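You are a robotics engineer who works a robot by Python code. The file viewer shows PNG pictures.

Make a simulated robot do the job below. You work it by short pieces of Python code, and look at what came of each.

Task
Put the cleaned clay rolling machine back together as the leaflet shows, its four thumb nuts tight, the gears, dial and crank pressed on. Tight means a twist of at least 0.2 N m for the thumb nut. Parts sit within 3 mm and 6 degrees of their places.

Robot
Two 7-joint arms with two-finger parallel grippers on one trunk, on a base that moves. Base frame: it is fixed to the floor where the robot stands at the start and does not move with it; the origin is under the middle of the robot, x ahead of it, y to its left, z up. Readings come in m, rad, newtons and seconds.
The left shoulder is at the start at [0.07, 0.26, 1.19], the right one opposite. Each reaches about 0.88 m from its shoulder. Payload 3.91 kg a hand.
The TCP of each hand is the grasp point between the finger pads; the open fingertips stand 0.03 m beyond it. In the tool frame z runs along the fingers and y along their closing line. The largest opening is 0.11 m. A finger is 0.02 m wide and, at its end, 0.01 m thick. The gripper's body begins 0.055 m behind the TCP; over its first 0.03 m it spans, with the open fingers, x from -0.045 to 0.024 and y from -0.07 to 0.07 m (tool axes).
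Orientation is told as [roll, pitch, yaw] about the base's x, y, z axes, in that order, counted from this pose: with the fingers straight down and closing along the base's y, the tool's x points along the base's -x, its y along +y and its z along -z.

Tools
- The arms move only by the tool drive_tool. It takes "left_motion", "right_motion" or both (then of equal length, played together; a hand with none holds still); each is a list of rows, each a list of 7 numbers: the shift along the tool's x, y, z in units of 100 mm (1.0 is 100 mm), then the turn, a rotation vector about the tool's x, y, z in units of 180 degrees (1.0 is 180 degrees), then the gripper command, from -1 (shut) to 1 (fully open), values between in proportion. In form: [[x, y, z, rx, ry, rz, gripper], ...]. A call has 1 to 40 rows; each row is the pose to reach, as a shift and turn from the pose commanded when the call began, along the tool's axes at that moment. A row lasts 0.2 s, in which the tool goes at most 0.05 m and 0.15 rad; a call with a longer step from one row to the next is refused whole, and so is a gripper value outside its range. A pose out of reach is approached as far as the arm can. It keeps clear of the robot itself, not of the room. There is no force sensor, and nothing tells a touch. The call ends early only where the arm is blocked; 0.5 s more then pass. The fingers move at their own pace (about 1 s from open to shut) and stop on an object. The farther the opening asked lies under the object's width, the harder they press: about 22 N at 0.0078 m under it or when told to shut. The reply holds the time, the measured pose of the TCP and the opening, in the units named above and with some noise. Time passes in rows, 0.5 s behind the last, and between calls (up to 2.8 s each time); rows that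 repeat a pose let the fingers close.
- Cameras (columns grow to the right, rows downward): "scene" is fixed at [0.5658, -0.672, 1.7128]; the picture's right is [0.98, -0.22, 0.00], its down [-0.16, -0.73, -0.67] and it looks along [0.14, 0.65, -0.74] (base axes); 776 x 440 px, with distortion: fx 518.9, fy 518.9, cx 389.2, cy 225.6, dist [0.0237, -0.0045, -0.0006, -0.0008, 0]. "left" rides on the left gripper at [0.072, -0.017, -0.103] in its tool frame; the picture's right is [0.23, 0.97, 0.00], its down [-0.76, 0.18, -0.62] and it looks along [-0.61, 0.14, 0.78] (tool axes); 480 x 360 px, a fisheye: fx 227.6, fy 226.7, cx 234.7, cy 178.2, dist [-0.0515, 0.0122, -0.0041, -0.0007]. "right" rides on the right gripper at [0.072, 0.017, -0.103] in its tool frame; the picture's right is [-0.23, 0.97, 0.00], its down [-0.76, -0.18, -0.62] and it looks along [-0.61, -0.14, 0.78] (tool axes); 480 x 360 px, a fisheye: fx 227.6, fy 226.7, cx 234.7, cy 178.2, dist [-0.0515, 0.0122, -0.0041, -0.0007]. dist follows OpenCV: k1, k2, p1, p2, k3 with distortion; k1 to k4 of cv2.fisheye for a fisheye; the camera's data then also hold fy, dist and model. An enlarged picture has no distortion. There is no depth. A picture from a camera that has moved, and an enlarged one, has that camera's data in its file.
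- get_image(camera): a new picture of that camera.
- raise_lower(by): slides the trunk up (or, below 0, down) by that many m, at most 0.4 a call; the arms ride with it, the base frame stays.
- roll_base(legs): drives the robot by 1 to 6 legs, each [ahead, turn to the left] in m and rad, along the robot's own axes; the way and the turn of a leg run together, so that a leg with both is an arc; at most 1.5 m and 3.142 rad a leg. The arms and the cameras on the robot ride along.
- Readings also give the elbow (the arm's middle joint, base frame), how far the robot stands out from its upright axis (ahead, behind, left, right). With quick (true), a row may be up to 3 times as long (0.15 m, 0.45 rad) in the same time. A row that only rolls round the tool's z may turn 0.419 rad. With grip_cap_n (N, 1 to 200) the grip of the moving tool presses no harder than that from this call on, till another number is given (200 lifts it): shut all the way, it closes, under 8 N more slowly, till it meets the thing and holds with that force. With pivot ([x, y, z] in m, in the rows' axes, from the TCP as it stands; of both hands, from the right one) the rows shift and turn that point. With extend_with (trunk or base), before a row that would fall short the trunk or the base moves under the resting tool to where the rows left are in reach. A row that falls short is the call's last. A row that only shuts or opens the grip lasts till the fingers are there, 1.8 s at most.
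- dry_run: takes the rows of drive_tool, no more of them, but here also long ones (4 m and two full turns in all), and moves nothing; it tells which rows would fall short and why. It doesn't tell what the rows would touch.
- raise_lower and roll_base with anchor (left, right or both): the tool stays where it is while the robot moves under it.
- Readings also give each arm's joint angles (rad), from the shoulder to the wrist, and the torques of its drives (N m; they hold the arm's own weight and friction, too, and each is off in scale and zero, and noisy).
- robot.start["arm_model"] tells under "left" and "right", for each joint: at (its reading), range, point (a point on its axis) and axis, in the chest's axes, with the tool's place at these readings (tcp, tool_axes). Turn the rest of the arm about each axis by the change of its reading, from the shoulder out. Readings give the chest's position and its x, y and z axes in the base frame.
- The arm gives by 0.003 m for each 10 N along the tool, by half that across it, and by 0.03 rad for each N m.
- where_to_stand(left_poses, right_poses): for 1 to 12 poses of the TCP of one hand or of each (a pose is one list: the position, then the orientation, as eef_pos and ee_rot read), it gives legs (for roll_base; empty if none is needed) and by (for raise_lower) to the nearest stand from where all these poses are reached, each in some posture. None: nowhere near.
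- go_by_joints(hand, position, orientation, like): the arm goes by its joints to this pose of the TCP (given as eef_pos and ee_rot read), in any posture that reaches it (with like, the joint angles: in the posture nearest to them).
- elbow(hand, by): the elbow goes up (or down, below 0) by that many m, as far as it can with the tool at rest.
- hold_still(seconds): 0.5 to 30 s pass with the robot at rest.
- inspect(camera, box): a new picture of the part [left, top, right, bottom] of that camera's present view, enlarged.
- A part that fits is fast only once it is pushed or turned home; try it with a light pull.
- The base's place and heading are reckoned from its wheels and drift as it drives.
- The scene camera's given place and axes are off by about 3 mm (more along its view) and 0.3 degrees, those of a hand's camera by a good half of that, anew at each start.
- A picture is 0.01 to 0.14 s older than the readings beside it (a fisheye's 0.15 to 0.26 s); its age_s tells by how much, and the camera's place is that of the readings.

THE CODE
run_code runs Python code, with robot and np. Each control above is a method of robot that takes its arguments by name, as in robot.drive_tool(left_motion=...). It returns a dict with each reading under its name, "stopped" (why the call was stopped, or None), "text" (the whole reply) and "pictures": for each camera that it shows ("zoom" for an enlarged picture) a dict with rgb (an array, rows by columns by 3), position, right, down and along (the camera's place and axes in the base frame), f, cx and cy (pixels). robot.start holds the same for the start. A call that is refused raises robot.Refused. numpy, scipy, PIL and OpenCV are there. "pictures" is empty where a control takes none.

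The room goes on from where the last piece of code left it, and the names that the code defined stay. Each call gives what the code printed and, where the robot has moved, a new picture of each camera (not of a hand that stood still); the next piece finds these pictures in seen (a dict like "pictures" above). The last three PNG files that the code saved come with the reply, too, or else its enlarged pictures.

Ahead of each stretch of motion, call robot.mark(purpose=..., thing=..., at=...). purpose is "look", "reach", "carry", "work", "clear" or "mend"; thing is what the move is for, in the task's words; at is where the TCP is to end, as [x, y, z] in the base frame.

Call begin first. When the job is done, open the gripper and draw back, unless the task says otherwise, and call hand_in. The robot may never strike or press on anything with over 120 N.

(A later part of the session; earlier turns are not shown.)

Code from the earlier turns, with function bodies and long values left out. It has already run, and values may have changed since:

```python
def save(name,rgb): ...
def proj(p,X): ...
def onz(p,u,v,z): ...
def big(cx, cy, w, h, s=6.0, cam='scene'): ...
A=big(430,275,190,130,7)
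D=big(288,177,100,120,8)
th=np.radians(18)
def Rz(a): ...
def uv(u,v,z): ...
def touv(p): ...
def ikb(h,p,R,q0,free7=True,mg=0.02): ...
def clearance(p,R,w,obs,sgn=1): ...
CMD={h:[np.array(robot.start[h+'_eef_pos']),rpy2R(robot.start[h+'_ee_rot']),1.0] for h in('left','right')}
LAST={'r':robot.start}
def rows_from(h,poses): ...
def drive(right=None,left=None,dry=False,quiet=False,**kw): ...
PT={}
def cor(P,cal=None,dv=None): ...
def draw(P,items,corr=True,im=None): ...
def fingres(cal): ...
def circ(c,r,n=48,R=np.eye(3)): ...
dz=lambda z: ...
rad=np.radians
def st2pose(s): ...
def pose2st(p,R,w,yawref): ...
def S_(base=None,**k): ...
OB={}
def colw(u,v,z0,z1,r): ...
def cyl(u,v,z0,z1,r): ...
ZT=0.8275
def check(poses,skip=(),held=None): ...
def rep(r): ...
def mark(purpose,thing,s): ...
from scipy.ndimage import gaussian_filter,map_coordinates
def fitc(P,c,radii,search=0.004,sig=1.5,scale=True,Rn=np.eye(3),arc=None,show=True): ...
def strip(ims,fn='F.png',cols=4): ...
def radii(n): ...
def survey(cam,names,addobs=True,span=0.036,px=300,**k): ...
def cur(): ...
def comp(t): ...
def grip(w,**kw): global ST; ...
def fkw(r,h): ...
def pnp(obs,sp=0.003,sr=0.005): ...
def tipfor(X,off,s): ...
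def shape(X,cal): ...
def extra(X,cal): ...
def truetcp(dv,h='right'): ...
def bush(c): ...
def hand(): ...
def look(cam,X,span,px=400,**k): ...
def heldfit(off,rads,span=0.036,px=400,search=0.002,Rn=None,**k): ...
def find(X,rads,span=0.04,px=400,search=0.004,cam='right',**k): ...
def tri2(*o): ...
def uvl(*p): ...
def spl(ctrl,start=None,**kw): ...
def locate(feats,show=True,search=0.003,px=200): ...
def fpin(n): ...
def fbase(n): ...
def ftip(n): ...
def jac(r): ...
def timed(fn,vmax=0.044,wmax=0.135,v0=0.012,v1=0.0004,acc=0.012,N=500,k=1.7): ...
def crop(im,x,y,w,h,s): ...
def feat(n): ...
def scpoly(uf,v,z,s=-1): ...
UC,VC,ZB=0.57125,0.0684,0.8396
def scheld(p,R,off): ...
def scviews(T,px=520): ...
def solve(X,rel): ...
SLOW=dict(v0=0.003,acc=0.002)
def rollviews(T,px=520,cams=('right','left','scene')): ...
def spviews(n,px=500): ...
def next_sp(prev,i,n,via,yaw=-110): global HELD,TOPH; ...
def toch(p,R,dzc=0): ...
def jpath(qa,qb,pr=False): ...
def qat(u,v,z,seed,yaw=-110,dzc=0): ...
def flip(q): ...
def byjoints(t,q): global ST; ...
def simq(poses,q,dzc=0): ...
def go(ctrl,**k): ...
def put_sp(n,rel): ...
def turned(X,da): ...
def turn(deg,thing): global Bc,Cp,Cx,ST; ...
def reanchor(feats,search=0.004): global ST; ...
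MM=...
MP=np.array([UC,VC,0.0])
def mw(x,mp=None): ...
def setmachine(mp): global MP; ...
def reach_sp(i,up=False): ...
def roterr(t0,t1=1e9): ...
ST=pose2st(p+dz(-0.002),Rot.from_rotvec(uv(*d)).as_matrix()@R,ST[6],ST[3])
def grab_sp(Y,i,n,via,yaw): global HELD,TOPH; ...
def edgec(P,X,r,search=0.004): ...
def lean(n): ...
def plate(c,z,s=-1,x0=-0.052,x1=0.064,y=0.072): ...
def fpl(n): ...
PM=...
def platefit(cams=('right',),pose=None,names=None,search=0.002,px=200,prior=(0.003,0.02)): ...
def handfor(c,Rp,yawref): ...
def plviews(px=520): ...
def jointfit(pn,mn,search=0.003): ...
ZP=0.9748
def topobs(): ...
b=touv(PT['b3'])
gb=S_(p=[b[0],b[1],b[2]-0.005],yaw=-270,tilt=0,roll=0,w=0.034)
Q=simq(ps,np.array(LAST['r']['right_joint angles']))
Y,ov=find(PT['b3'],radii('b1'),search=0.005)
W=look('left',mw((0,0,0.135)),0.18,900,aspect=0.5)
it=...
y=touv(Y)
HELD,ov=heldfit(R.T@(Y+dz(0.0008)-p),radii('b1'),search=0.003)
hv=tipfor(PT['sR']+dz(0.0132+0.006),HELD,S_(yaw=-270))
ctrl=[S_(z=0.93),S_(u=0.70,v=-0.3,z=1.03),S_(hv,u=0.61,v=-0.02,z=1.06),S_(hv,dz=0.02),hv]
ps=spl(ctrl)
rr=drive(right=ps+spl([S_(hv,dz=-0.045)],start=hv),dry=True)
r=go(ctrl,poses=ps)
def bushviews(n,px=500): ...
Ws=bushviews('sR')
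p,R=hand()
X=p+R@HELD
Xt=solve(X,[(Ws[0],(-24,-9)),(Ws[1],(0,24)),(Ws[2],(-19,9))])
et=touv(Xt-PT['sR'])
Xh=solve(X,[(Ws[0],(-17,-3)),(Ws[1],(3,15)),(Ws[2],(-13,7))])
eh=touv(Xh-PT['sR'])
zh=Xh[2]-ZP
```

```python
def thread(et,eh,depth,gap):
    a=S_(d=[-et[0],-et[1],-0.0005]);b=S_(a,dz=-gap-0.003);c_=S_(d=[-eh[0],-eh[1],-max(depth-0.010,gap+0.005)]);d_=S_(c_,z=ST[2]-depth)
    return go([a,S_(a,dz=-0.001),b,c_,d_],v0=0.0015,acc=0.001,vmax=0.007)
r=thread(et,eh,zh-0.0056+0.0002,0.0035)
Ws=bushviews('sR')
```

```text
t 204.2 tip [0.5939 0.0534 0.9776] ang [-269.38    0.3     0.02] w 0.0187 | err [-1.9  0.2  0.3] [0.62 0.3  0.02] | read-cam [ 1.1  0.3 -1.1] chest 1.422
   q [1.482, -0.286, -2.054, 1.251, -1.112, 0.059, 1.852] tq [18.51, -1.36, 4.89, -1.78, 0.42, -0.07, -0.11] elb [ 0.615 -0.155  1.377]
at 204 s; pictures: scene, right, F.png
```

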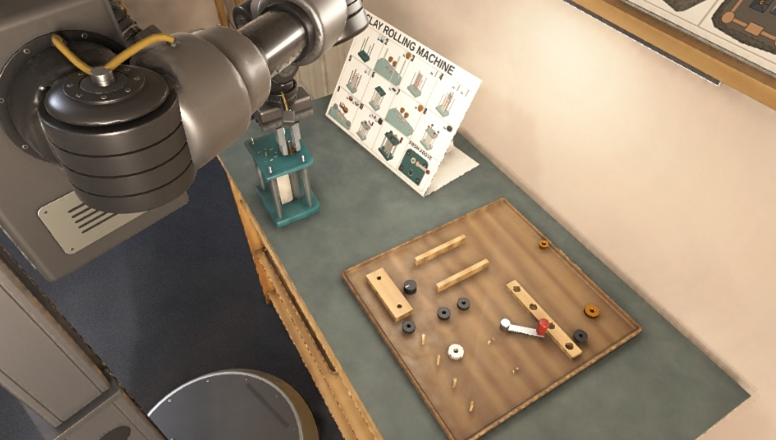

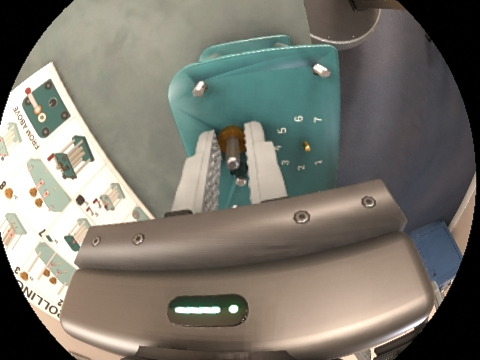

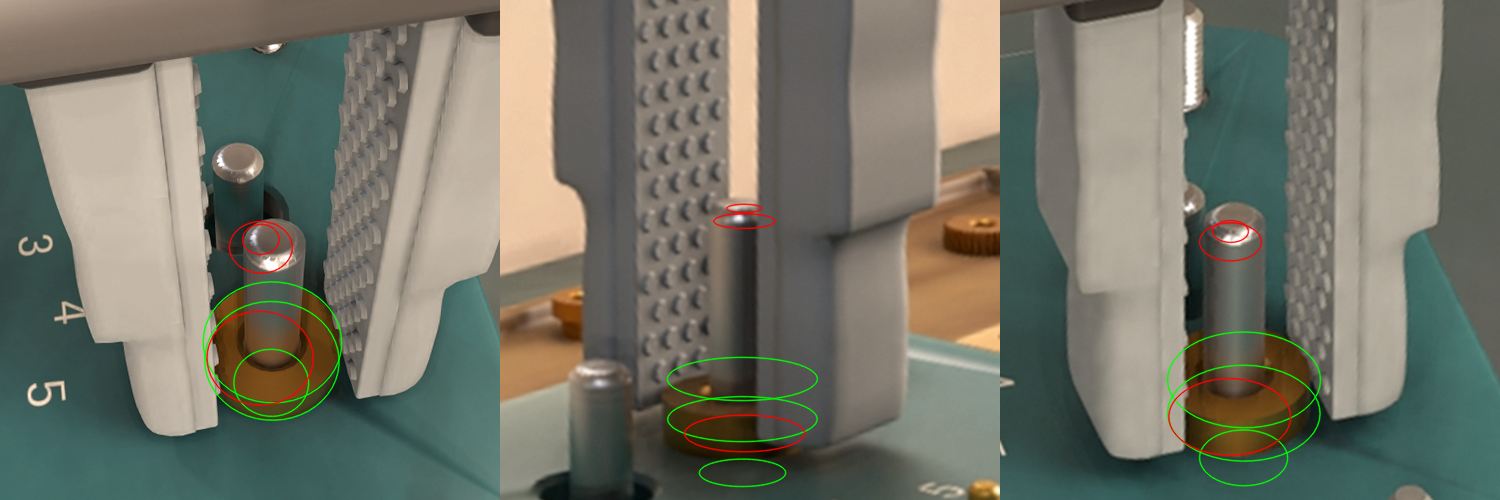

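```python
mark('clear','first upper bush',S_(z=1.04));grip(0.028);r=go([S_(z=1.04)])
Bc=np.array(r['robot x, y, heading']);Cx=np.array(r['chest axes']).T;Cp=np.array(r['chest position']);Cx0,Cp0=Cx.copy(),Cp.copy()
def qst(s,seed,dzc=0): 
    p,R,_=st2pose(s);return ikb('right',*toch(p,R,dzc),np.array(seed,float),True,0.08)
for deg in(11,14):
    Cx=Rz(rad(deg))@Cx0;Cp=turned(Cp0,rad(deg));print('turn',deg,'shoulder',touv(Cp+Cx@[0.07,-0.26,0]))
    for ch in(1.24,1.29):
        out=[]
        for n,yaw,tl in(('b4',-360,0),('b4',-360,-6),('b4',-360,-12),('gearB',-360,0),('gearB',-360,-6),('gearB',-360,-10),('nut4',-270,0)):
            b=touv(PT[n]);q,e=qst(S_(p=[b[0],b[1],0.835],yaw=yaw,tilt=tl),[1.5,0.6,-2.3,0.6,-1,0.6,1],ch-Cp[2]);out.append((n,tl,round(e*1000,1),round(q[3],2)))
        print(ch,[(a,b,float(c_),float(d)) for a,b,c_,d in out])
Cx,Cp=Cx0,Cp0
W=look('left',mw((0,0,0.135)),0.18,900,aspect=0.5);strip([W['rgb']])
```

```text
t 205.0 tip [0.5939 0.0552 0.9754] ang [-269.26    0.21   -0.03] w 0.0275 | err [-2.   1.9 -1.9] [ 0.74  0.21 -0.03] | read-cam [ 1.6  0.4 -1. ] chest 1.4217
   q [1.48, -0.288, -2.056, 1.25, -1.11, 0.058, 1.85] tq [20.7, -0.84, 5.94, -1.42, 0.11, 0.01, -0.01] elb [ 0.614 -0.153  1.377]
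t 206.2 tip [0.593  0.0555 1.0384] ang [-269.41    0.19   -0.05] w 0.0275 | err [-2.8  2.3 -1.6] [ 0.59  0.19 -0.05] | read-cam [ 1.4 -1.8 -1.3] chest 1.4218
   q [1.59, -0.253, -1.951, 1.363, -1.199, 0.096, 1.911] tq [21.01, 0.66, 6.36, -1.82, 0.02, 0.15, -0.07] elb [ 0.627 -0.163  1.415]
turn 11 shoulder [ 0.3571 -0.3525  1.4219]
1.24 [('b4', 0, 5.4, 0.33), ('b4', -6, 0.0, 0.54), ('b4', -12, 0.0, 0.86), ('gearB', 0, 0.0, 0.38), ('gearB', -6, 0.0, 0.7), ('gearB', -10, 0.0, 0.87), ('nut4', 0, 0.0, 0.98)]
1.29 [('b4', 0, 13.3, 0.3), ('b4', -6, 0.0, 0.26), ('b4', -12, 0.0, 0.71), ('gearB', 0, 2.7, 0.25), ('gearB', -6, 0.0, 0.54), ('gearB', -10, 0.0, 0.73), ('nut4', 0, 0.0, 0.88)]
turn 14 shoulder [ 0.3674 -0.3428  1.4219]
1.24 [('b4', 0, 0.0, 0.3), ('b4', -6, 0.0, 0.68), ('b4', -12, 0.0, 0.95), ('gearB', 0, 0.0, 0.43), ('gearB', -6, 0.0, 0.77), ('gearB', -10, 0.0, 0.93), ('nut4', 0, 0.0, 1.03)]
1.29 [('b4', 0, 3.6, 0.29), ('b4', -6, 0.0, 0.45), ('b4', -12, 0.0, 0.83), ('gearB', 0, 0.0, 0.28), ('gearB', -6, 0.0, 0.62), ('gearB', -10, 0.0, 0.82), ('nut4', 0, 0.0, 0.9)]
at 206 s; pictures: scene, right, F.png
```

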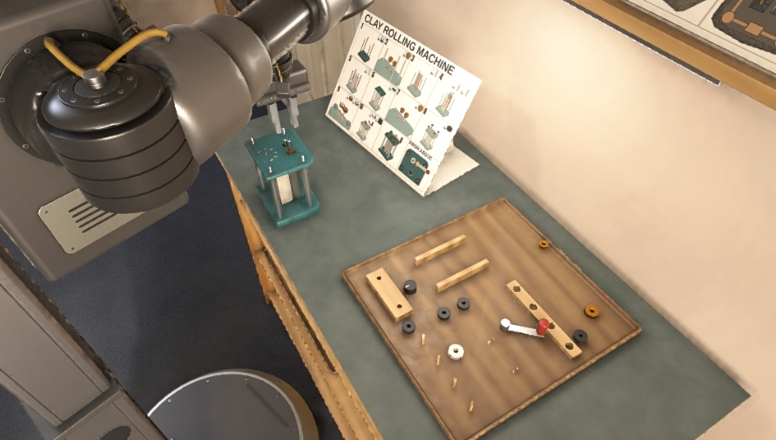

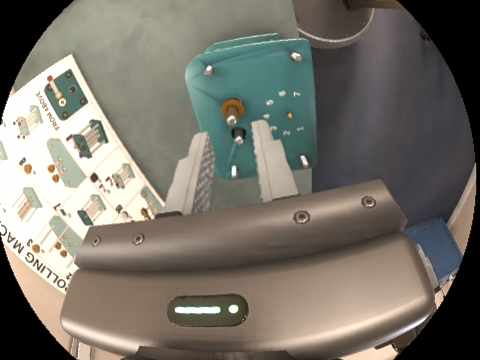

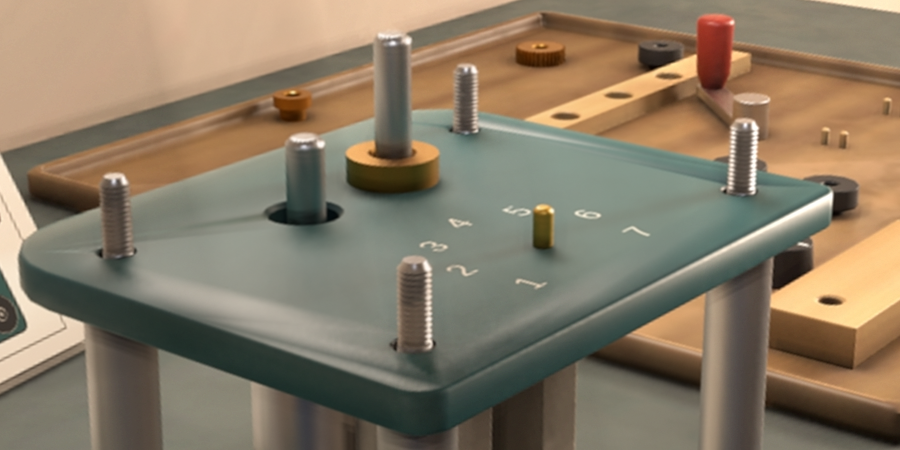

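```python
b=touv(PT['b4']);gb=S_(p=[b[0],b[1],b[2]-0.004],yaw=-360,tilt=-7,roll=0,w=0.034)
mark('reach','second upper bush',gb)
r=robot.roll_base(legs=[[0,float(rad(12))]],anchor='both');LAST['r']=r;rep(r);print(r['robot x, y, heading'],r['stopped'])
r=robot.raise_lower(by=-0.15,anchor='both');LAST['r']=r;rep(r);print(r['left_eef_pos'],r['left_joint angles'],r['stopped'])
Cx=np.array(r['chest axes']).T;Cp=np.array(r['chest position'])
pt,Rt,ims=locate([ftip(n) for n in('FL','BL','BR','FR')],search=0.005)
s=pose2st(pt,Rt,ST[6],ST[3]);print(s,ST)
Dn=big(288,177,100,120,8);Dn.update(cam='scene',t=0,raw=D['raw'])
strip(ims,'G.png');save('F.png',draw(Dn,[PT[n] for n in('FL','BL','BR','FR','sR','sL')])[50:550])
```

```text
t 208.8 tip [0.5944 0.0533 1.0393] ang [-269.65    0.43   -0.03] w 0.0275 | err [-1.5  0.1 -0.7] [ 0.35  0.43 -0.03] | read-cam [ 2.1 -1.3 -2. ] chest 1.4261
   q [1.576, 0.009, -1.929, 1.62, -1.218, -0.009, 2.098] tq [21.12, 0.37, 6.56, -1.05, 0.22, 0.11, -0.09] elb [ 0.68  -0.15   1.416]
[0.2167, -0.0934, 0.809] None
t 211.7 tip [0.5952 0.053  1.039 ] ang [-269.76    0.39    0.04] w 0.0275 | err [-0.7 -0.3 -1. ] [0.24 0.39 0.04] | read-cam [ 0.6 -0.6  0.6] chest 1.279
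   q [1.84, 0.049, -1.754, 1.738, -1.365, 0.241, 2.178] tq [20.48, 1.4, 6.62, -2.7, 0.19, 0.0, -0.08] elb [ 0.676 -0.169  1.374]
[0.3349, 0.3892, 1.0918] [1.749, 1.236, -1.857, 2.203, -0.623, 0.33, 1.25] None
true-cmd at tip [-1.29 -0.4  -0.03] rot [-3.7  0.  11. ] res [0.5 0.4 0.9 0.3]
[   0.5946    0.0528    1.04   -269.37      0.2137   -0.0032    0.028 ] [   0.5959    0.0532    1.04   -270.        0.        0.        0.028 ]
at 212 s; pictures: scene, G.png, F.png
```

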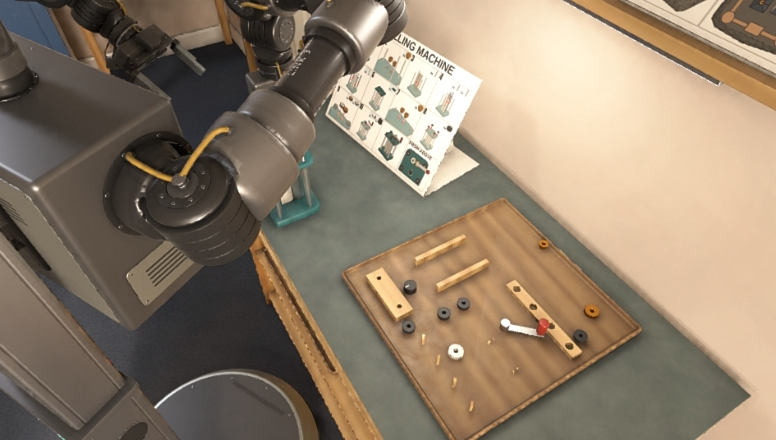

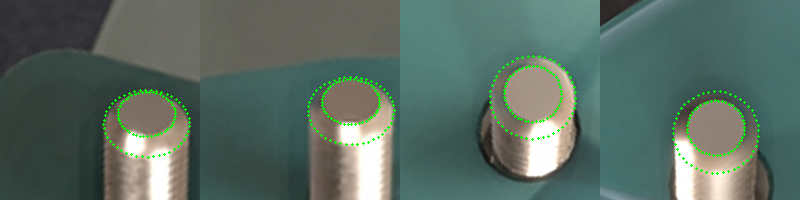

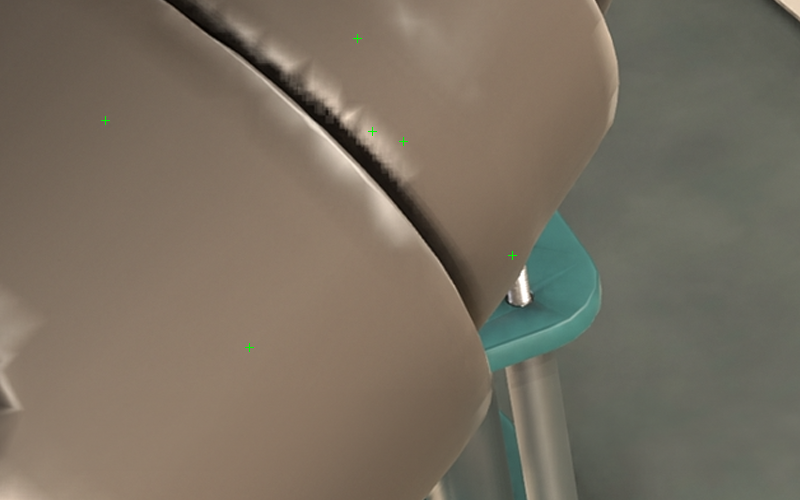

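```python
ST=S_(du=-0.001,dv=-0.0003,dyaw=0.3,tilt=0.2);CMD['right']=list(st2pose(ST))
OB['rimB']=np.array([list(uv(1.015,v,0.832))+[0.003] for v in np.arange(-0.61,-0.2,0.005)])
OB['rimR']=np.array([list(uv(u,-0.609,0.832))+[0.003] for u in np.arange(0.58,1.02,0.005)])
gb=S_(gb,du=0.002);hv=S_(gb,dz=0.016)
ctrl=[S_(u=0.72,v=-0.15,z=1.05,dyaw=-30,w=0.034),S_(hv,du=-0.03,dv=0.02,z=0.95),hv]
ps=spl(ctrl);check(ps+spl([gb],start=hv));rr=drive(right=ps+spl([gb],start=hv),dry=True);assert 'every row' in rr['text']
mark('reach','second upper bush',gb);r=go(ctrl,poses=ps)
Y,ov=find(PT['b4'],radii('b1'),search=0.005);strip([ov])
```

```text
clear {'rimB': (6.9, 'tip'), 'b4': (6.7, 'tip')}
dry 22 every row is in reach
t 215.9 tip [ 0.9979 -0.3556  0.851 ] ang [-359.81   -6.99    0.23] w 0.0334 | err [ 0.8 -0.9 -1.8] [0.19 0.01 0.23] | read-cam [-0.8 -1.4  0.6] chest 1.2815
   q [1.456, 0.646, -2.19, 0.62, -0.942, 0.403, 2.243] tq [23.27, 2.26, 3.03, -4.06, 0.37, -0.08, -0.02] elb [ 0.734 -0.385  1.227]
found [ 0.9947 -0.3533  0.8408] shift [-0.4  1.4  0. ] scale 0.99
at 216 s; pictures: scene, right, F.png
```

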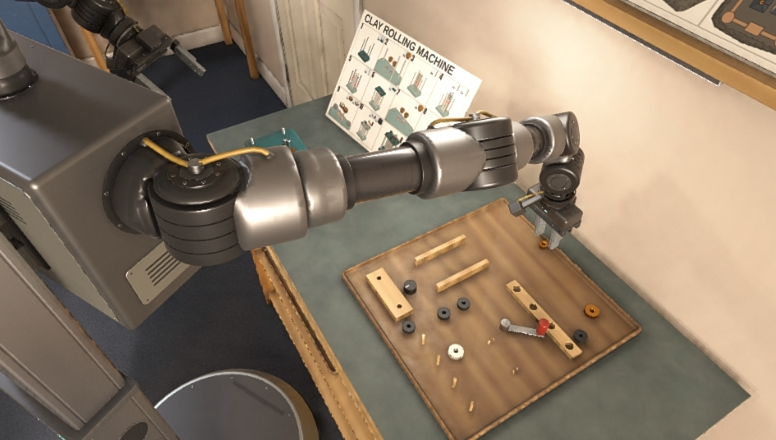

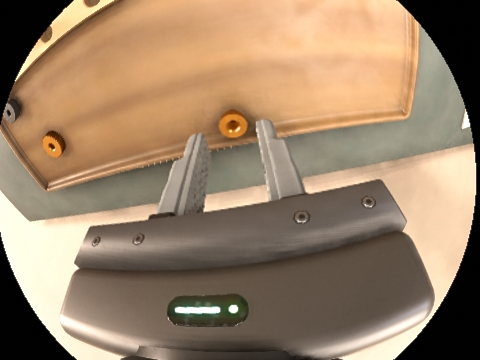

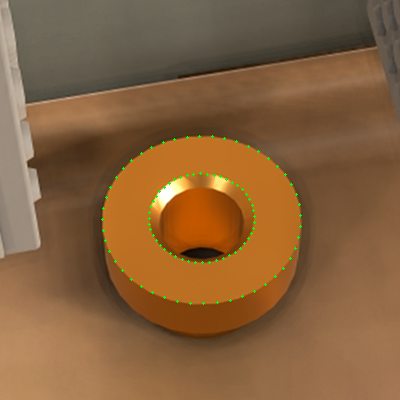

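```python
y=touv(Y);go([S_(gb,u=y[0]+0.0015,v=y[1],z=y[2]-0.0032)]);r=grip(0);assert 0.017<r['right_gripper_width']<0.021
p,R=hand();HELD,ov=heldfit(R.T@(Y+dz(0.001)-p),radii('b1'),search=0.003);OB.pop('b4')
MM['sR']=(.025,-.014,0.167);MM['sL']=(.025,.014,0.1513);setmachine(MP);topobs()
OB['uR']=cyl(*touv(PT['sR'])[:2],ZP,ZP+0.0056,0.01)
hv=tipfor(PT['sL']+dz(0.0132+0.005),HELD,S_(yaw=-290))
ctrl=[S_(z=0.93,du=-0.01),S_(u=0.80,v=-0.16,z=1.04,yaw=-335),S_(hv,u=0.63,v=0.05,z=1.07),S_(hv,dz=0.02),hv]
ps=spl(ctrl);p2=spl([S_(hv,dz=-0.029)],start=hv);check(ps+p2,held=(HELD,HELD+[0,0,0.002],0.01,0.02));rr=drive(right=ps+p2,dry=True);assert 'every row' in rr['text']
mark('carry','second upper bush',S_(hv,dz=-0.029));r=go(ctrl,poses=ps)
def bushviews(n,px=520,cams=('right','left')):
    p,R=hand();X=p+R@HELD;T=PT[n];H_=T.copy();H_[2]=ZP
    it=[circ(X,.01),circ(X-dz(.0056),.01),circ(X-dz(.0132),.0058),(circ(T,.0023),(255,0,0)),(circ(T-dz(.0017),.004),(255,0,0)),(circ(H_,.008),(255,0,0))]
    Ws=[look(c_,T*0.6+H_*0.4+dz(0.008),0.052,px) for c_ in cams]
    strip([draw(W,it) for W in Ws]);return Ws
Ws=bushviews('sL')
pt,Rt,ims=locate([ftip(n) for n in('FL','BR','FR')]+[(PT['sR'],[0.0023,(0.004,-0.0017)],None,0.016)]);strip(ims,'G.png');print(touv(pt+Rt@HELD-PT['sL'])*1000)
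```

```text
t 216.7 tip [ 0.9962 -0.3541  0.8365] ang [-359.93   -7.03    0.26] w 0.0334 | err [ 0.  -0.8 -1. ] [ 0.07 -0.03  0.26] | read-cam [ 0.  -0.5 -2.1] chest 1.2815
   q [1.414, 0.623, -2.19, 0.572, -0.918, 0.421, 2.243] tq [23.05, 2.01, 2.33, -4.82, 0.38, 0.04, -0.07] elb [ 0.729 -0.378  1.213]
t 217.5 tip [ 0.995  -0.3538  0.8367] ang [-359.9    -7.01    0.16] w 0.0183 | err [-1.2 -0.5 -0.9] [ 0.1  -0.01  0.16] | read-cam [ 0.9 -1.7 -1.1] chest 1.2815
   q [1.415, 0.627, -2.187, 0.581, -0.92, 0.412, 2.244] tq [23.21, 2.06, 2.37, -4.59, 0.32, 0.05, -0.06] elb [ 0.73  -0.378  1.213]
held [ 0.84  0.32 25.65] was [ 0.98 -0.   25.65] scale 0.978
machine [0.5693 0.069 ] -0.7669903992949583
clear {'rimB': (12.0, 'held'), 'top': (-6.5, 'held'), 'rR': (8.2, 'fing'), 'uR': (7.1, 'tip'), 'scR': (22.5, 'tip'), 'rL': (-14.0, 'held'), 'BL': (28.2, 'tip'), 'scL': (9.2, 'tip'), 'sBL': (26.5, 'held'), 'dpin': (26.9, 'fing')}
dry 24 every row is in reach
t 221.8 tip [0.5945 0.0837 1.0024] ang [-290.13   -7.01    0.15] w 0.0183 | err [-0.8 -0.1 -2.5] [-0.13 -0.01  0.15] | read-cam [ 2.  -0.5 -1.3] chest 1.2816
   q [1.826, 0.019, -1.881, 1.752, -1.162, 0.091, 2.581] tq [20.69, 2.2, 6.81, -2.64, 0.35, 0.02, -0.11] elb [ 0.673 -0.156  1.369]
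true-cmd at tip [-0.13  0.09 -1.13] rot [ 2.8 -6.5  4.3] res [1.6 3.3 0.3 4.2]
[-0.1544  0.0798 17.0682]
at 222 s; pictures: scene, right, F.png, G.png
```

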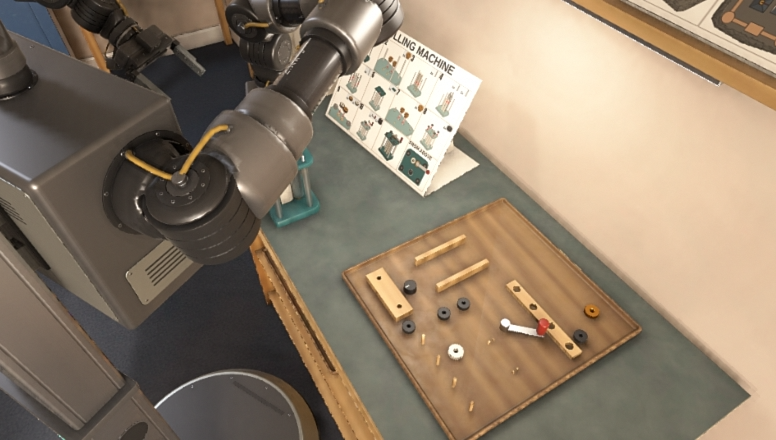

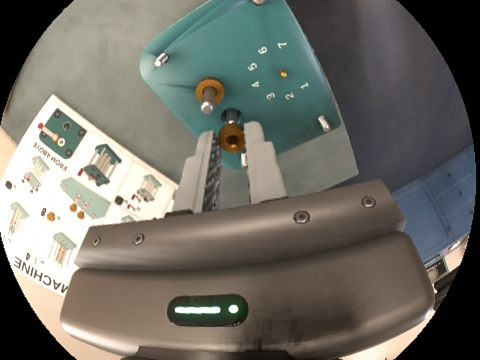

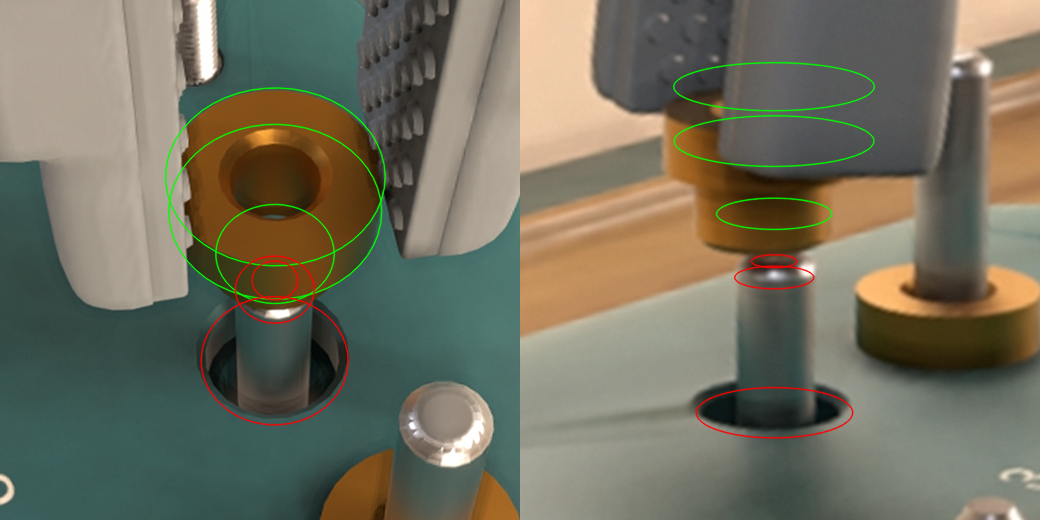

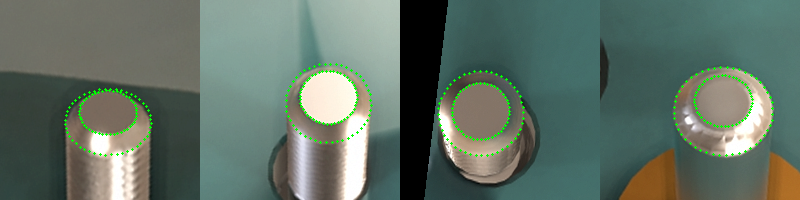

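```python
p,R=hand();X=p+R@HELD
Xt=solve(X,[(Ws[0],(1,3)),(Ws[1],(-12,26))]);et=touv(Xt-PT['sL']);print('to tip',et*1000)
Xh=solve(X,[(Ws[0],(3,6)),(Ws[1],(-9,28))]);eh=touv(Xh-PT['sL']);zh=Xh[2]-ZP;print('to hole',eh*1000,zh)
assert np.abs(et[:2]).max()<0.002
r=thread(et,eh,zh-0.0056-0.0002,et[2]-0.0132)
Ws=bushviews('sL')
```

```text
d [ 0.73  1.11 -2.48] res [-0.05  0.11 -0.09 -0.09]
to tip [ 0.7333  1.1123 15.7157]
d [ 0.71  0.79 -2.69] res [-0.08  0.19 -0.16 -0.14]
to hole [ 0.7144  0.7945 15.506 ] 0.031605958472587736
t 224.0 tip [0.5939 0.0835 0.9787] ang [-290.07   -7.05    0.21] w 0.0184 | err [-0.6  0.4 -0.4] [-0.07 -0.05  0.21] | read-cam [ 0.7 -2.  -2. ] chest 1.2816
   q [1.777, 0.016, -1.904, 1.747, -1.147, 0.042, 2.574] tq [20.13, 1.56, 6.41, -1.7, 0.29, 0.01, -0.04] elb [ 0.677 -0.153  1.35 ]
at 224 s; pictures: scene, right, F.png
```

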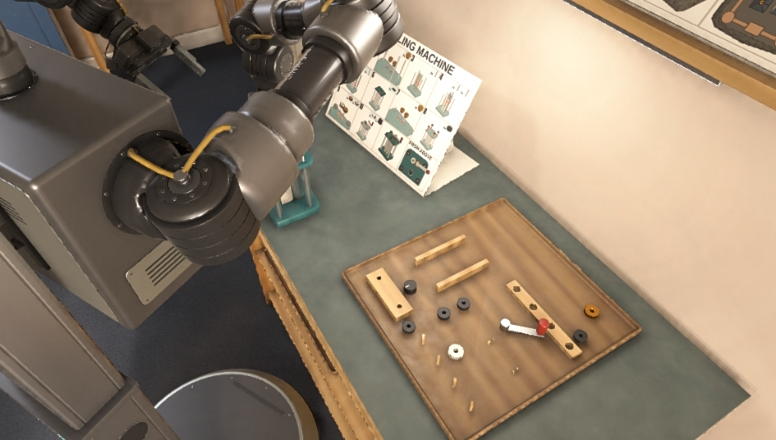

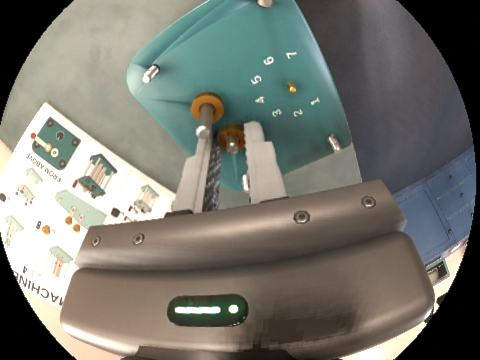

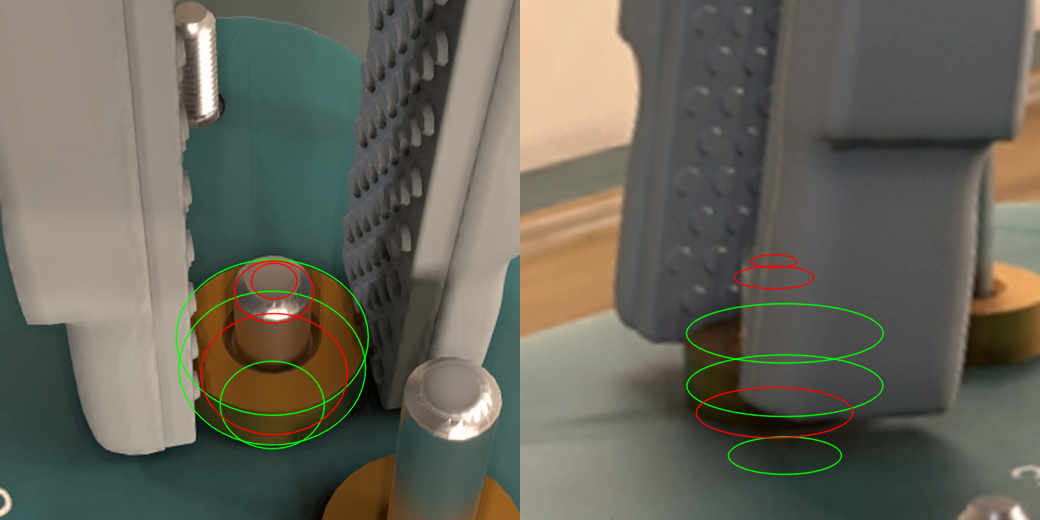

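```python
mark('clear','second upper bush',S_(z=1.03));grip(0.027)
OB['uL']=cyl(*touv(PT['sL'])[:2],ZP,ZP+0.0056,0.01)
PT['nut2']=onz(cor(A),762,716,PT['nut1'][2]);OB['nut2']=cyl(*touv(PT['nut2'])[:2],ZT,0.84,0.0128)
OB['rack']=np.array([list(uv(u,v,0.84))+[0.004] for u in np.arange(0.623,0.656,0.004) for v in np.arange(-0.352,-0.23,0.004)])
OB['pegs']=np.vstack([colw(0.638,-0.4174-0.05*i,ZT,0.855,0.003) for i in range(4)])
OB['battens']=np.array([list(uv(u,v,0.843))+[0.004] for u in np.arange(0.725,0.86,0.004) for v in(-0.252,-0.332)])
PT['dial']=onz(cor(A),527,525,0.8435);OB['dial']=cyl(*touv(PT['dial'])[:2],ZT,0.845,0.0125)
b=touv(PT['nut3']);gn=S_(p=[b[0],b[1],b[2]-0.008],yaw=-150,tilt=0,roll=0,w=0.038);hv=S_(gn,dz=0.02)
for yaw in(-150,-170,-180,-40,-25): print(yaw,[(k,round(float(clearance(*st2pose(S_(gn,yaw=yaw))[:2],0.038,OB[k])[0])*1000)) for k in('nut2','battens','hub')])
gn=S_(gn,yaw=-165);hv=S_(gn,dz=0.02)
ctrl=[S_(z=1.02),S_(z=1.06),S_(u=0.68,v=-0.15,z=1.04,yaw=-245,tilt=0,w=0.038),S_(hv,dv=0.02,z=0.93,dyaw=-10),hv]
ps=spl(ctrl);check(ps+spl([gn],start=hv));Q=simq(ps,np.array(LAST['r']['right_joint angles']));print(Q[:,1].max())
rr=drive(right=ps+spl([gn],start=hv),dry=True);assert 'every row' in rr['text'] and Q[:,1].max()<1.4
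mark('reach','first thumb nut',gn);r=go(ctrl,poses=ps)
Y,ov=find(PT['nut3'],[0.0125,0.0037],search=0.004,px=500)
W=look('left',mw((0,0,0.135)),0.18,900,aspect=0.556);save('F.png',np.hstack([ov,W['rgb'][:500]]))
```

```text
t 224.7 tip [0.594  0.0836 0.9783] ang [-290.06   -7.04    0.2 ] w 0.0263 | err [-0.5  0.6 -0.7] [-0.06 -0.04  0.2 ] | read-cam [ 0.6 -1.9 -2. ] chest 1.2816
   q [1.777, 0.014, -1.904, 1.747, -1.147, 0.042, 2.576] tq [20.87, 1.18, 6.77, -2.18, 0.25, 0.02, -0.07] elb [ 0.677 -0.154  1.348]
-150 [('nut2', 17), ('battens', 21), ('hub', 46)]
-170 [('nut2', 24), ('battens', 21), ('hub', 44)]
-180 [('nut2', 28), ('battens', 22), ('hub', 45)]
-40 [('nut2', 14), ('battens', 22), ('hub', 60)]
-25 [('nut2', 20), ('battens', 20), ('hub', 52)]
clear {'scR': (27.7, 'tip'), 'scL': (18.2, 'tip'), 'rL': (9.5, 'tip'), 'rR': (10.2, 'fing'), 'top': (8.9, 'tip'), 'dpin': (25.7, 'tip'), 'uR': (8.5, 'tip'), 'uL': (5.6, 'tip'), 'battens': (20.3, 'fing'), 'nut2': (22.4, 'tip'), 'nut3': (6.1, 'tip')}
1.1496951718103428
dry 25 every row is in reach
t 229.4 tip [ 0.7513 -0.3907  0.8523] ang [-164.91   -0.17   -0.02] w 0.0377 | err [-1.7 -1.1  0.4] [ 0.09 -0.17 -0.02] | read-cam [ 0.3 -0.7 -0.2] chest 1.2767
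   q [1.639, 1.183, -2.183, 1.883, -1.038, -0.134, -0.684] tq [13.4, -0.47, 6.11, -0.27, 0.24, -0.05, -0.09] elb [ 0.665 -0.574  1.27 ]
found [ 0.754  -0.3882  0.8399] shift [1.1 1.4 0. ] scale 0.994
at 229 s; pictures: scene, right, F.png
```

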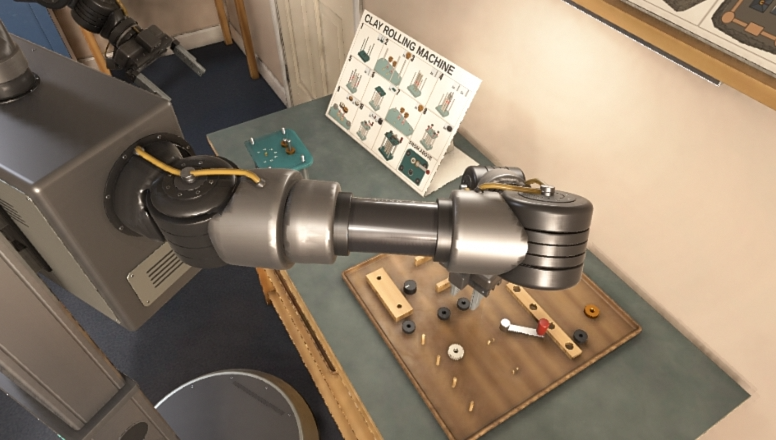

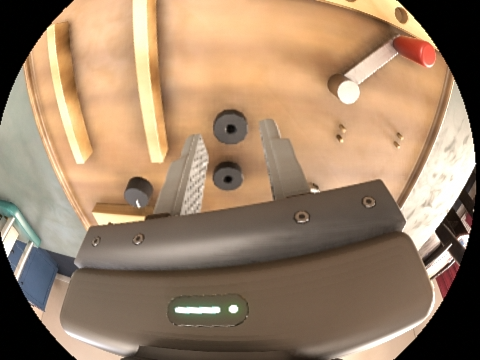

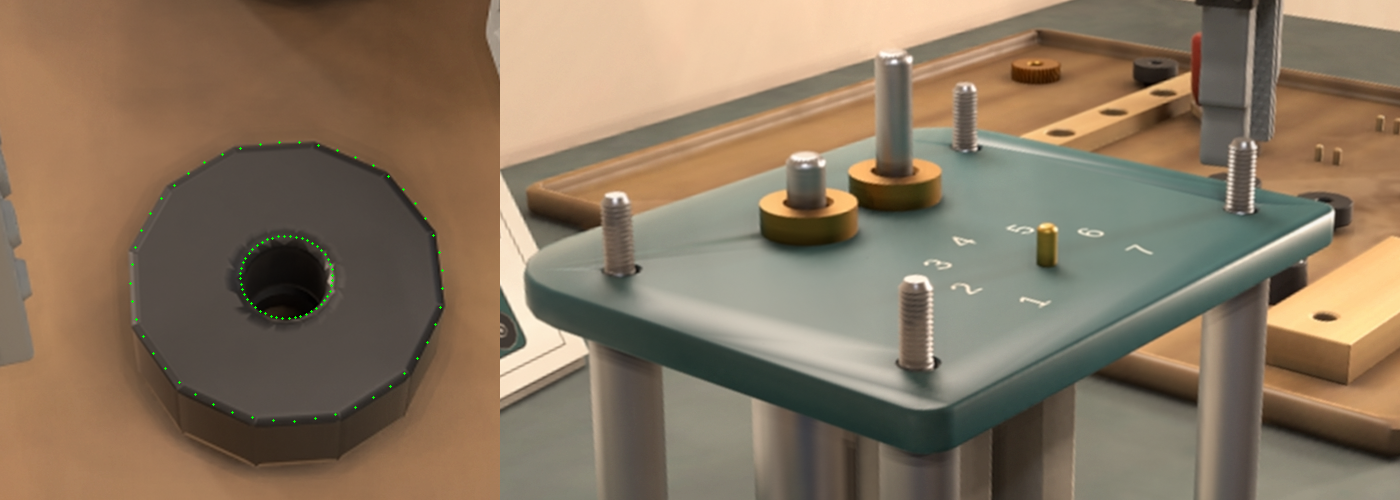

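```python
def polyphase(X,px=400,cam='right'):
    """azimuth (deg, table frame, mod 30) of the nut's flats' normals"""
    P=look(cam,X,0.036,px);Q=cor(P);im=P['rgb'].astype(float)
    g=np.linalg.norm(np.hypot(gaussian_filter(im,(1.2,1.2,0),order=(0,1,0)),gaussian_filter(im,(1.2,1.2,0),order=(1,0,0))),axis=2)
    a=np.radians(np.arange(0,360,1.0));best=[]
    for ph in np.arange(0,30,1.0):
        for r0 in(0.0117,0.0119,0.0121,0.0123,0.0125):
            rr=r0/np.cos(((a-rad(ph)+rad(15))%rad(30))-rad(15));q=proj(Q,X+np.c_[rr*np.cos(a+th),rr*np.sin(a+th),0*a])
            best.append((np.sqrt(map_coordinates(g,[q[:,1],q[:,0]],order=1)).mean(),ph,r0))
    b=max(best);return b[1],b[2]
ph,r0=polyphase(Y);print(ph,r0,[np.round(np.degrees(np.arctan2(*touv(onz(cor(look('right',PT['nut3'],0.04,500)),*q,Y[2])-Y)[1::-1]))%30,1) for q in((240,148),(318,143),(252,421))])
def snap(yaw,ph): return yaw+((ph-yaw+15)%30-15)
def grab_nut(Y,name):
    global HELD
    ph,r0=polyphase(Y);y=touv(Y);go([S_(u=y[0],v=y[1],z=y[2]-0.008,yaw=snap(ST[3],ph))]);r=grip(0);assert 0.021<r['right_gripper_width']<0.027
    p,R=hand();HELD,ov=heldfit(R.T@(Y-p),[0.0125,0.0037],search=0.003);OB.pop(name);return ov
ov=grab_nut(Y,'nut3');strip([ov])
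HN=0.0124
hv=tipfor(PT['FR']+dz(HN+0.006),HELD,S_(yaw=10))
ctrl=[S_(z=0.93,dyaw=5),S_(u=0.66,v=-0.2,z=1.04,yaw=-70),S_(hv,dv=-0.03,z=1.05,yaw=5),hv]
ps=spl(ctrl);check(ps,held=(HELD,HELD+[0,0,0.002],0.013,0.024));print(np.round(simq(ps,np.array(LAST['r']['right_joint angles']))[-1],2));drive(right=ps,dry=True)
```

```text
5.0 0.0123 [np.float64(19.5), np.float64(19.5), np.float64(19.5)]
t 230.6 tip [ 0.7533 -0.3899  0.8318] ang [-175.22    0.     -0.14] w 0.0377 | err [-0.7 -1.8 -0.1] [-0.22  0.   -0.14] | read-cam [ 1.7  0.4 -1.4] chest 1.271
   q [1.578, 1.169, -2.155, 1.85, -1.012, -0.148, -0.524] tq [13.19, -0.51, 6.01, -0.39, 0.22, 0.01, -0.05] elb [ 0.67  -0.566  1.258]
t 231.3 tip [ 0.7535 -0.3899  0.8314] ang [-175.27   -0.05   -0.11] w 0.0243 | err [-0.6 -1.7 -0.4] [-0.27 -0.05 -0.11] | read-cam [ 1.6  0.4 -1.2] chest 1.271
   q [1.576, 1.168, -2.155, 1.848, -1.012, -0.148, -0.522] tq [13.87, -0.27, 5.91, -0.24, 0.09, 0.03, -0.06] elb [ 0.67  -0.566  1.258]
held [-0.75  0.14 22.  ] was [ 0.  0. 22.] scale 0.987
clear {'nut2': (21.5, 'held'), 'battens': (28.7, 'fing'), 'top': (19.0, 'held'), 'sFR': (28.0, 'held'), 'FR': (2.7, 'held')}
[ 1.85  0.02 -1.85  2.03 -1.2   0.13 -2.4   0.  ]
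dry 29 every row is in reach
at 231 s; pictures: scene, right, F.png
```

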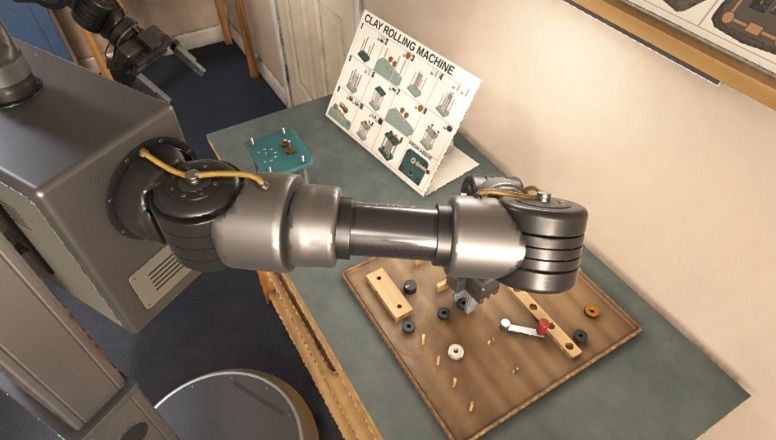

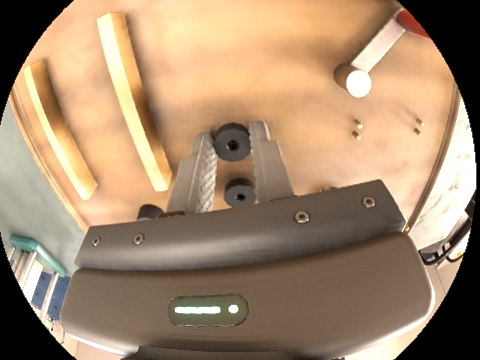

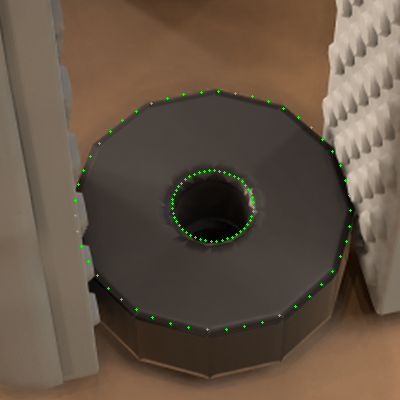

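```python
import inspect as _i
print(ST, HELD, HN)
print(hv)
print(ctrl)
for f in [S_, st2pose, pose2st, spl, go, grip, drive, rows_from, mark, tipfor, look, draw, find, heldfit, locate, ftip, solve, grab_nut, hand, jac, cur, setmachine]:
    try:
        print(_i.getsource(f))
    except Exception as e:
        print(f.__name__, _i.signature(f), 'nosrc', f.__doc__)
print(SLOW)
print({k:np.round(touv(v),4).tolist() for k,v in PT.items()})
```

```text
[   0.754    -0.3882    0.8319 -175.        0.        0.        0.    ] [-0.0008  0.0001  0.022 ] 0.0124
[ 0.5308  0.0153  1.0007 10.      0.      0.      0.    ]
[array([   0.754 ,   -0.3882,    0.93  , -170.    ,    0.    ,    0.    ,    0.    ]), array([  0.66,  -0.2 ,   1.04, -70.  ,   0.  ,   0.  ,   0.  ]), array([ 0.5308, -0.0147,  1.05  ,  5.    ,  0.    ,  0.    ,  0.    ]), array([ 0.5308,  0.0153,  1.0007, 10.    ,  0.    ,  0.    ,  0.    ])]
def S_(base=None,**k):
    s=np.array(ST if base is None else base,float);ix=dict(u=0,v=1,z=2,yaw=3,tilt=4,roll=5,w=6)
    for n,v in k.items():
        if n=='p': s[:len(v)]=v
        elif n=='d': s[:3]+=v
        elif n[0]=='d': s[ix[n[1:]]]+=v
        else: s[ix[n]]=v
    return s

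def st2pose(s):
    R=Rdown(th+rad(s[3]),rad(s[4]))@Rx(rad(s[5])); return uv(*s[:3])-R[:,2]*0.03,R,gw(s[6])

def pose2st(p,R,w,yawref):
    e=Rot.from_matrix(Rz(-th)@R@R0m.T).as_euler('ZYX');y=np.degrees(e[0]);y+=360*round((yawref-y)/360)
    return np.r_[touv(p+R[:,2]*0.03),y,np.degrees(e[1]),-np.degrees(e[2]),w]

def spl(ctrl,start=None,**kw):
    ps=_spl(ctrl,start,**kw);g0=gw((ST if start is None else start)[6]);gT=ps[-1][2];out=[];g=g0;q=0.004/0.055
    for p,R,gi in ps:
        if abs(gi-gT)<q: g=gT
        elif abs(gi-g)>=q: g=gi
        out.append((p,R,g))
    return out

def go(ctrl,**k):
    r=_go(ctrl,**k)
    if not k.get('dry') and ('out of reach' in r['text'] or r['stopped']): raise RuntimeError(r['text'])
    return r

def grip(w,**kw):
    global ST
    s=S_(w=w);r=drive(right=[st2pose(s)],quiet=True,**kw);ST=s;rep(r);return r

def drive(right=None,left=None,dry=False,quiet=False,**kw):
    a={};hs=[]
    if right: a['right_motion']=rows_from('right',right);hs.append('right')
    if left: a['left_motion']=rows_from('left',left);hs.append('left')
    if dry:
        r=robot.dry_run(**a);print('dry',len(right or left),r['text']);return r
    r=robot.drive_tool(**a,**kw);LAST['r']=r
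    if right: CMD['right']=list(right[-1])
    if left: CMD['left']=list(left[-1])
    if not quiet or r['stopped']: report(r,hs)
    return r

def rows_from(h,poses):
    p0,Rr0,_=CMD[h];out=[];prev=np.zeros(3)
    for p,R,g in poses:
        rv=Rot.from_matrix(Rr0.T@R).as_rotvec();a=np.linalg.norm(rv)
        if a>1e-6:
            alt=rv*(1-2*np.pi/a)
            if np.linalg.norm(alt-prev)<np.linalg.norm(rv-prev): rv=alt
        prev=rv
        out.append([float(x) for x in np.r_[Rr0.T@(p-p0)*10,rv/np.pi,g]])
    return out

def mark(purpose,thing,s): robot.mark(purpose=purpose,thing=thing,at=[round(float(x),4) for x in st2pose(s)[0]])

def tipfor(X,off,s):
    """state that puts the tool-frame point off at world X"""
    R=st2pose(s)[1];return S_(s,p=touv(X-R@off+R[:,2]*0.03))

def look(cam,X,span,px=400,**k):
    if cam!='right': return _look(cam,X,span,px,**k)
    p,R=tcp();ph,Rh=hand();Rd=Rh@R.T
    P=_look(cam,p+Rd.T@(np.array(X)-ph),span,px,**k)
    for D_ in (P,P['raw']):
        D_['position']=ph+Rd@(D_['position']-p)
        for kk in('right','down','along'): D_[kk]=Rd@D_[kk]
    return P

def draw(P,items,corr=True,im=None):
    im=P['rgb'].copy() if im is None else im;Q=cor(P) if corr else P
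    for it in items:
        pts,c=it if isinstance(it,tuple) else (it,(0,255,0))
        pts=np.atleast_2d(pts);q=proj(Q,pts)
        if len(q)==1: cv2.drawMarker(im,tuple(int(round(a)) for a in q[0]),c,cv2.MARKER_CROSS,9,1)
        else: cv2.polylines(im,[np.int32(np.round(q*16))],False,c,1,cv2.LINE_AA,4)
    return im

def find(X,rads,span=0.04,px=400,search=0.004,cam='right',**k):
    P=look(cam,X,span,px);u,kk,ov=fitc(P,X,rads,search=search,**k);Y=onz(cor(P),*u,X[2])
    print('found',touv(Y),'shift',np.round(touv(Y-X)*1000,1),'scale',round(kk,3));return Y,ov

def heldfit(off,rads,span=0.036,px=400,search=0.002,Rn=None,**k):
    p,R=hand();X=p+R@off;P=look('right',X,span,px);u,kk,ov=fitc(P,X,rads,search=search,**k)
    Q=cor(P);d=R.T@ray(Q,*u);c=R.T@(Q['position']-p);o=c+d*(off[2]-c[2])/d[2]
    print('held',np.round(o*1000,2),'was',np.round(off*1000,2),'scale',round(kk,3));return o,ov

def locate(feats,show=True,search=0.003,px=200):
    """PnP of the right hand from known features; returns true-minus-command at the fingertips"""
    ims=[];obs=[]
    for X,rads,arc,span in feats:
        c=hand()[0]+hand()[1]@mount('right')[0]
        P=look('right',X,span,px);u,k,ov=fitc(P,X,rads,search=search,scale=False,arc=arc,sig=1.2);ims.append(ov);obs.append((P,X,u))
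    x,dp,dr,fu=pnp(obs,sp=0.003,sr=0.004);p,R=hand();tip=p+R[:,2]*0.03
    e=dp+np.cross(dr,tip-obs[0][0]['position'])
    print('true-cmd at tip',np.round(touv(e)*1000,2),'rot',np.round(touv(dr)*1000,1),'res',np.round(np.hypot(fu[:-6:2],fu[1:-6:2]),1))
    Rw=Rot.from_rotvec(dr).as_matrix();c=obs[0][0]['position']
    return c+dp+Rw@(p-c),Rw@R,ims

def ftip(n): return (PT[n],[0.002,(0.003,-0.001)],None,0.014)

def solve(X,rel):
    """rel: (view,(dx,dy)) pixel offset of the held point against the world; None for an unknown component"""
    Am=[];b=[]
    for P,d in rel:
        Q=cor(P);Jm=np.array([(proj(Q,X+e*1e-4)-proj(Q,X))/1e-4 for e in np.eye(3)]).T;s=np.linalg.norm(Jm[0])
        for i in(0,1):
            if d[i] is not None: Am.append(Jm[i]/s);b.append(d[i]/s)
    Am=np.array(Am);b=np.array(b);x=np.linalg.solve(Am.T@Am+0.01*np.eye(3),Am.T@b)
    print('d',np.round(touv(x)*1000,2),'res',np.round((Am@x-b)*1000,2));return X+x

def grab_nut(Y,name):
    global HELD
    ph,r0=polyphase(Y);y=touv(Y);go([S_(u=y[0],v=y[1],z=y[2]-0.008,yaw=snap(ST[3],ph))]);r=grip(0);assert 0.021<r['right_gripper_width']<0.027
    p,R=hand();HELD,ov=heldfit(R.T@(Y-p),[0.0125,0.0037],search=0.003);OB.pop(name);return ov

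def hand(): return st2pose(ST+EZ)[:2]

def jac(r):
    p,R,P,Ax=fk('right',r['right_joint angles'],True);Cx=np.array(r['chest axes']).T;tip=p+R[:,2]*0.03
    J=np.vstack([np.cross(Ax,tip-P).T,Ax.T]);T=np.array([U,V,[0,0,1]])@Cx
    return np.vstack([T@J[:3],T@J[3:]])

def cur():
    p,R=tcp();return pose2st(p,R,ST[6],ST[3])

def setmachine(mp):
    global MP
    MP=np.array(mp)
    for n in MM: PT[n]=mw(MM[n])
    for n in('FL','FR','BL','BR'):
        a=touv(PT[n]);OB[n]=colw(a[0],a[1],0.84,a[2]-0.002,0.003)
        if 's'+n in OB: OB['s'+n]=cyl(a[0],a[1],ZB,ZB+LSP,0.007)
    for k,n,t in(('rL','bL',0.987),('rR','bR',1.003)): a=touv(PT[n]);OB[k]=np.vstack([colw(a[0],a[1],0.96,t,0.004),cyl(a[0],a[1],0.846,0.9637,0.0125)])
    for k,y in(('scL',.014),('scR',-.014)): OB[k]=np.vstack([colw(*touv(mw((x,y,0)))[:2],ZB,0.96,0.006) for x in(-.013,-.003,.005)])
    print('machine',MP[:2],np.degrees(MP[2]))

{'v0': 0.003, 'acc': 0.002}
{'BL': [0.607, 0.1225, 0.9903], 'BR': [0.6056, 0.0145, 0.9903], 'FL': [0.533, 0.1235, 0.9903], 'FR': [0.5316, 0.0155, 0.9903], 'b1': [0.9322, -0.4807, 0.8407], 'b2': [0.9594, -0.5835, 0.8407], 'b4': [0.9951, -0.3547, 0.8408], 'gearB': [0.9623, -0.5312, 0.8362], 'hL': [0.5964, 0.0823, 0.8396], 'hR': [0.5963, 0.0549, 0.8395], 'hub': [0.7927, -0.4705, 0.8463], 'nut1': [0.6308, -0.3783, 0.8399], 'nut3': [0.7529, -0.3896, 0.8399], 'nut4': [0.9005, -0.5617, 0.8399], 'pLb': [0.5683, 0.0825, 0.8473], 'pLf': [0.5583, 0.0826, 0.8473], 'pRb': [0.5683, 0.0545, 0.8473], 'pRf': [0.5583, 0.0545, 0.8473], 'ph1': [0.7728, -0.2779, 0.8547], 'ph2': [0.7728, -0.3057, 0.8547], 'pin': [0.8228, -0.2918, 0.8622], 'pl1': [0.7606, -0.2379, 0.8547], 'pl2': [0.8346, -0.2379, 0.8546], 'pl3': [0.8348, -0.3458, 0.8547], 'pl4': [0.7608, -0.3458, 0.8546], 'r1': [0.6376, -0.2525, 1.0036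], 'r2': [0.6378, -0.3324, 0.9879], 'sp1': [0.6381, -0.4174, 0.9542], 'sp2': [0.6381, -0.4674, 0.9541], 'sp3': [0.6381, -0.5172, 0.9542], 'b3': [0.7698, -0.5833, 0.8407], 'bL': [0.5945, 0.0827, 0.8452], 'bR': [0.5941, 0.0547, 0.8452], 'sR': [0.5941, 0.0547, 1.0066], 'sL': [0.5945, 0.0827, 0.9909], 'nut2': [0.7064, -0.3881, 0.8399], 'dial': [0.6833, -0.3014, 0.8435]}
at 231 s; pictures: none, as the robot has not moved
```

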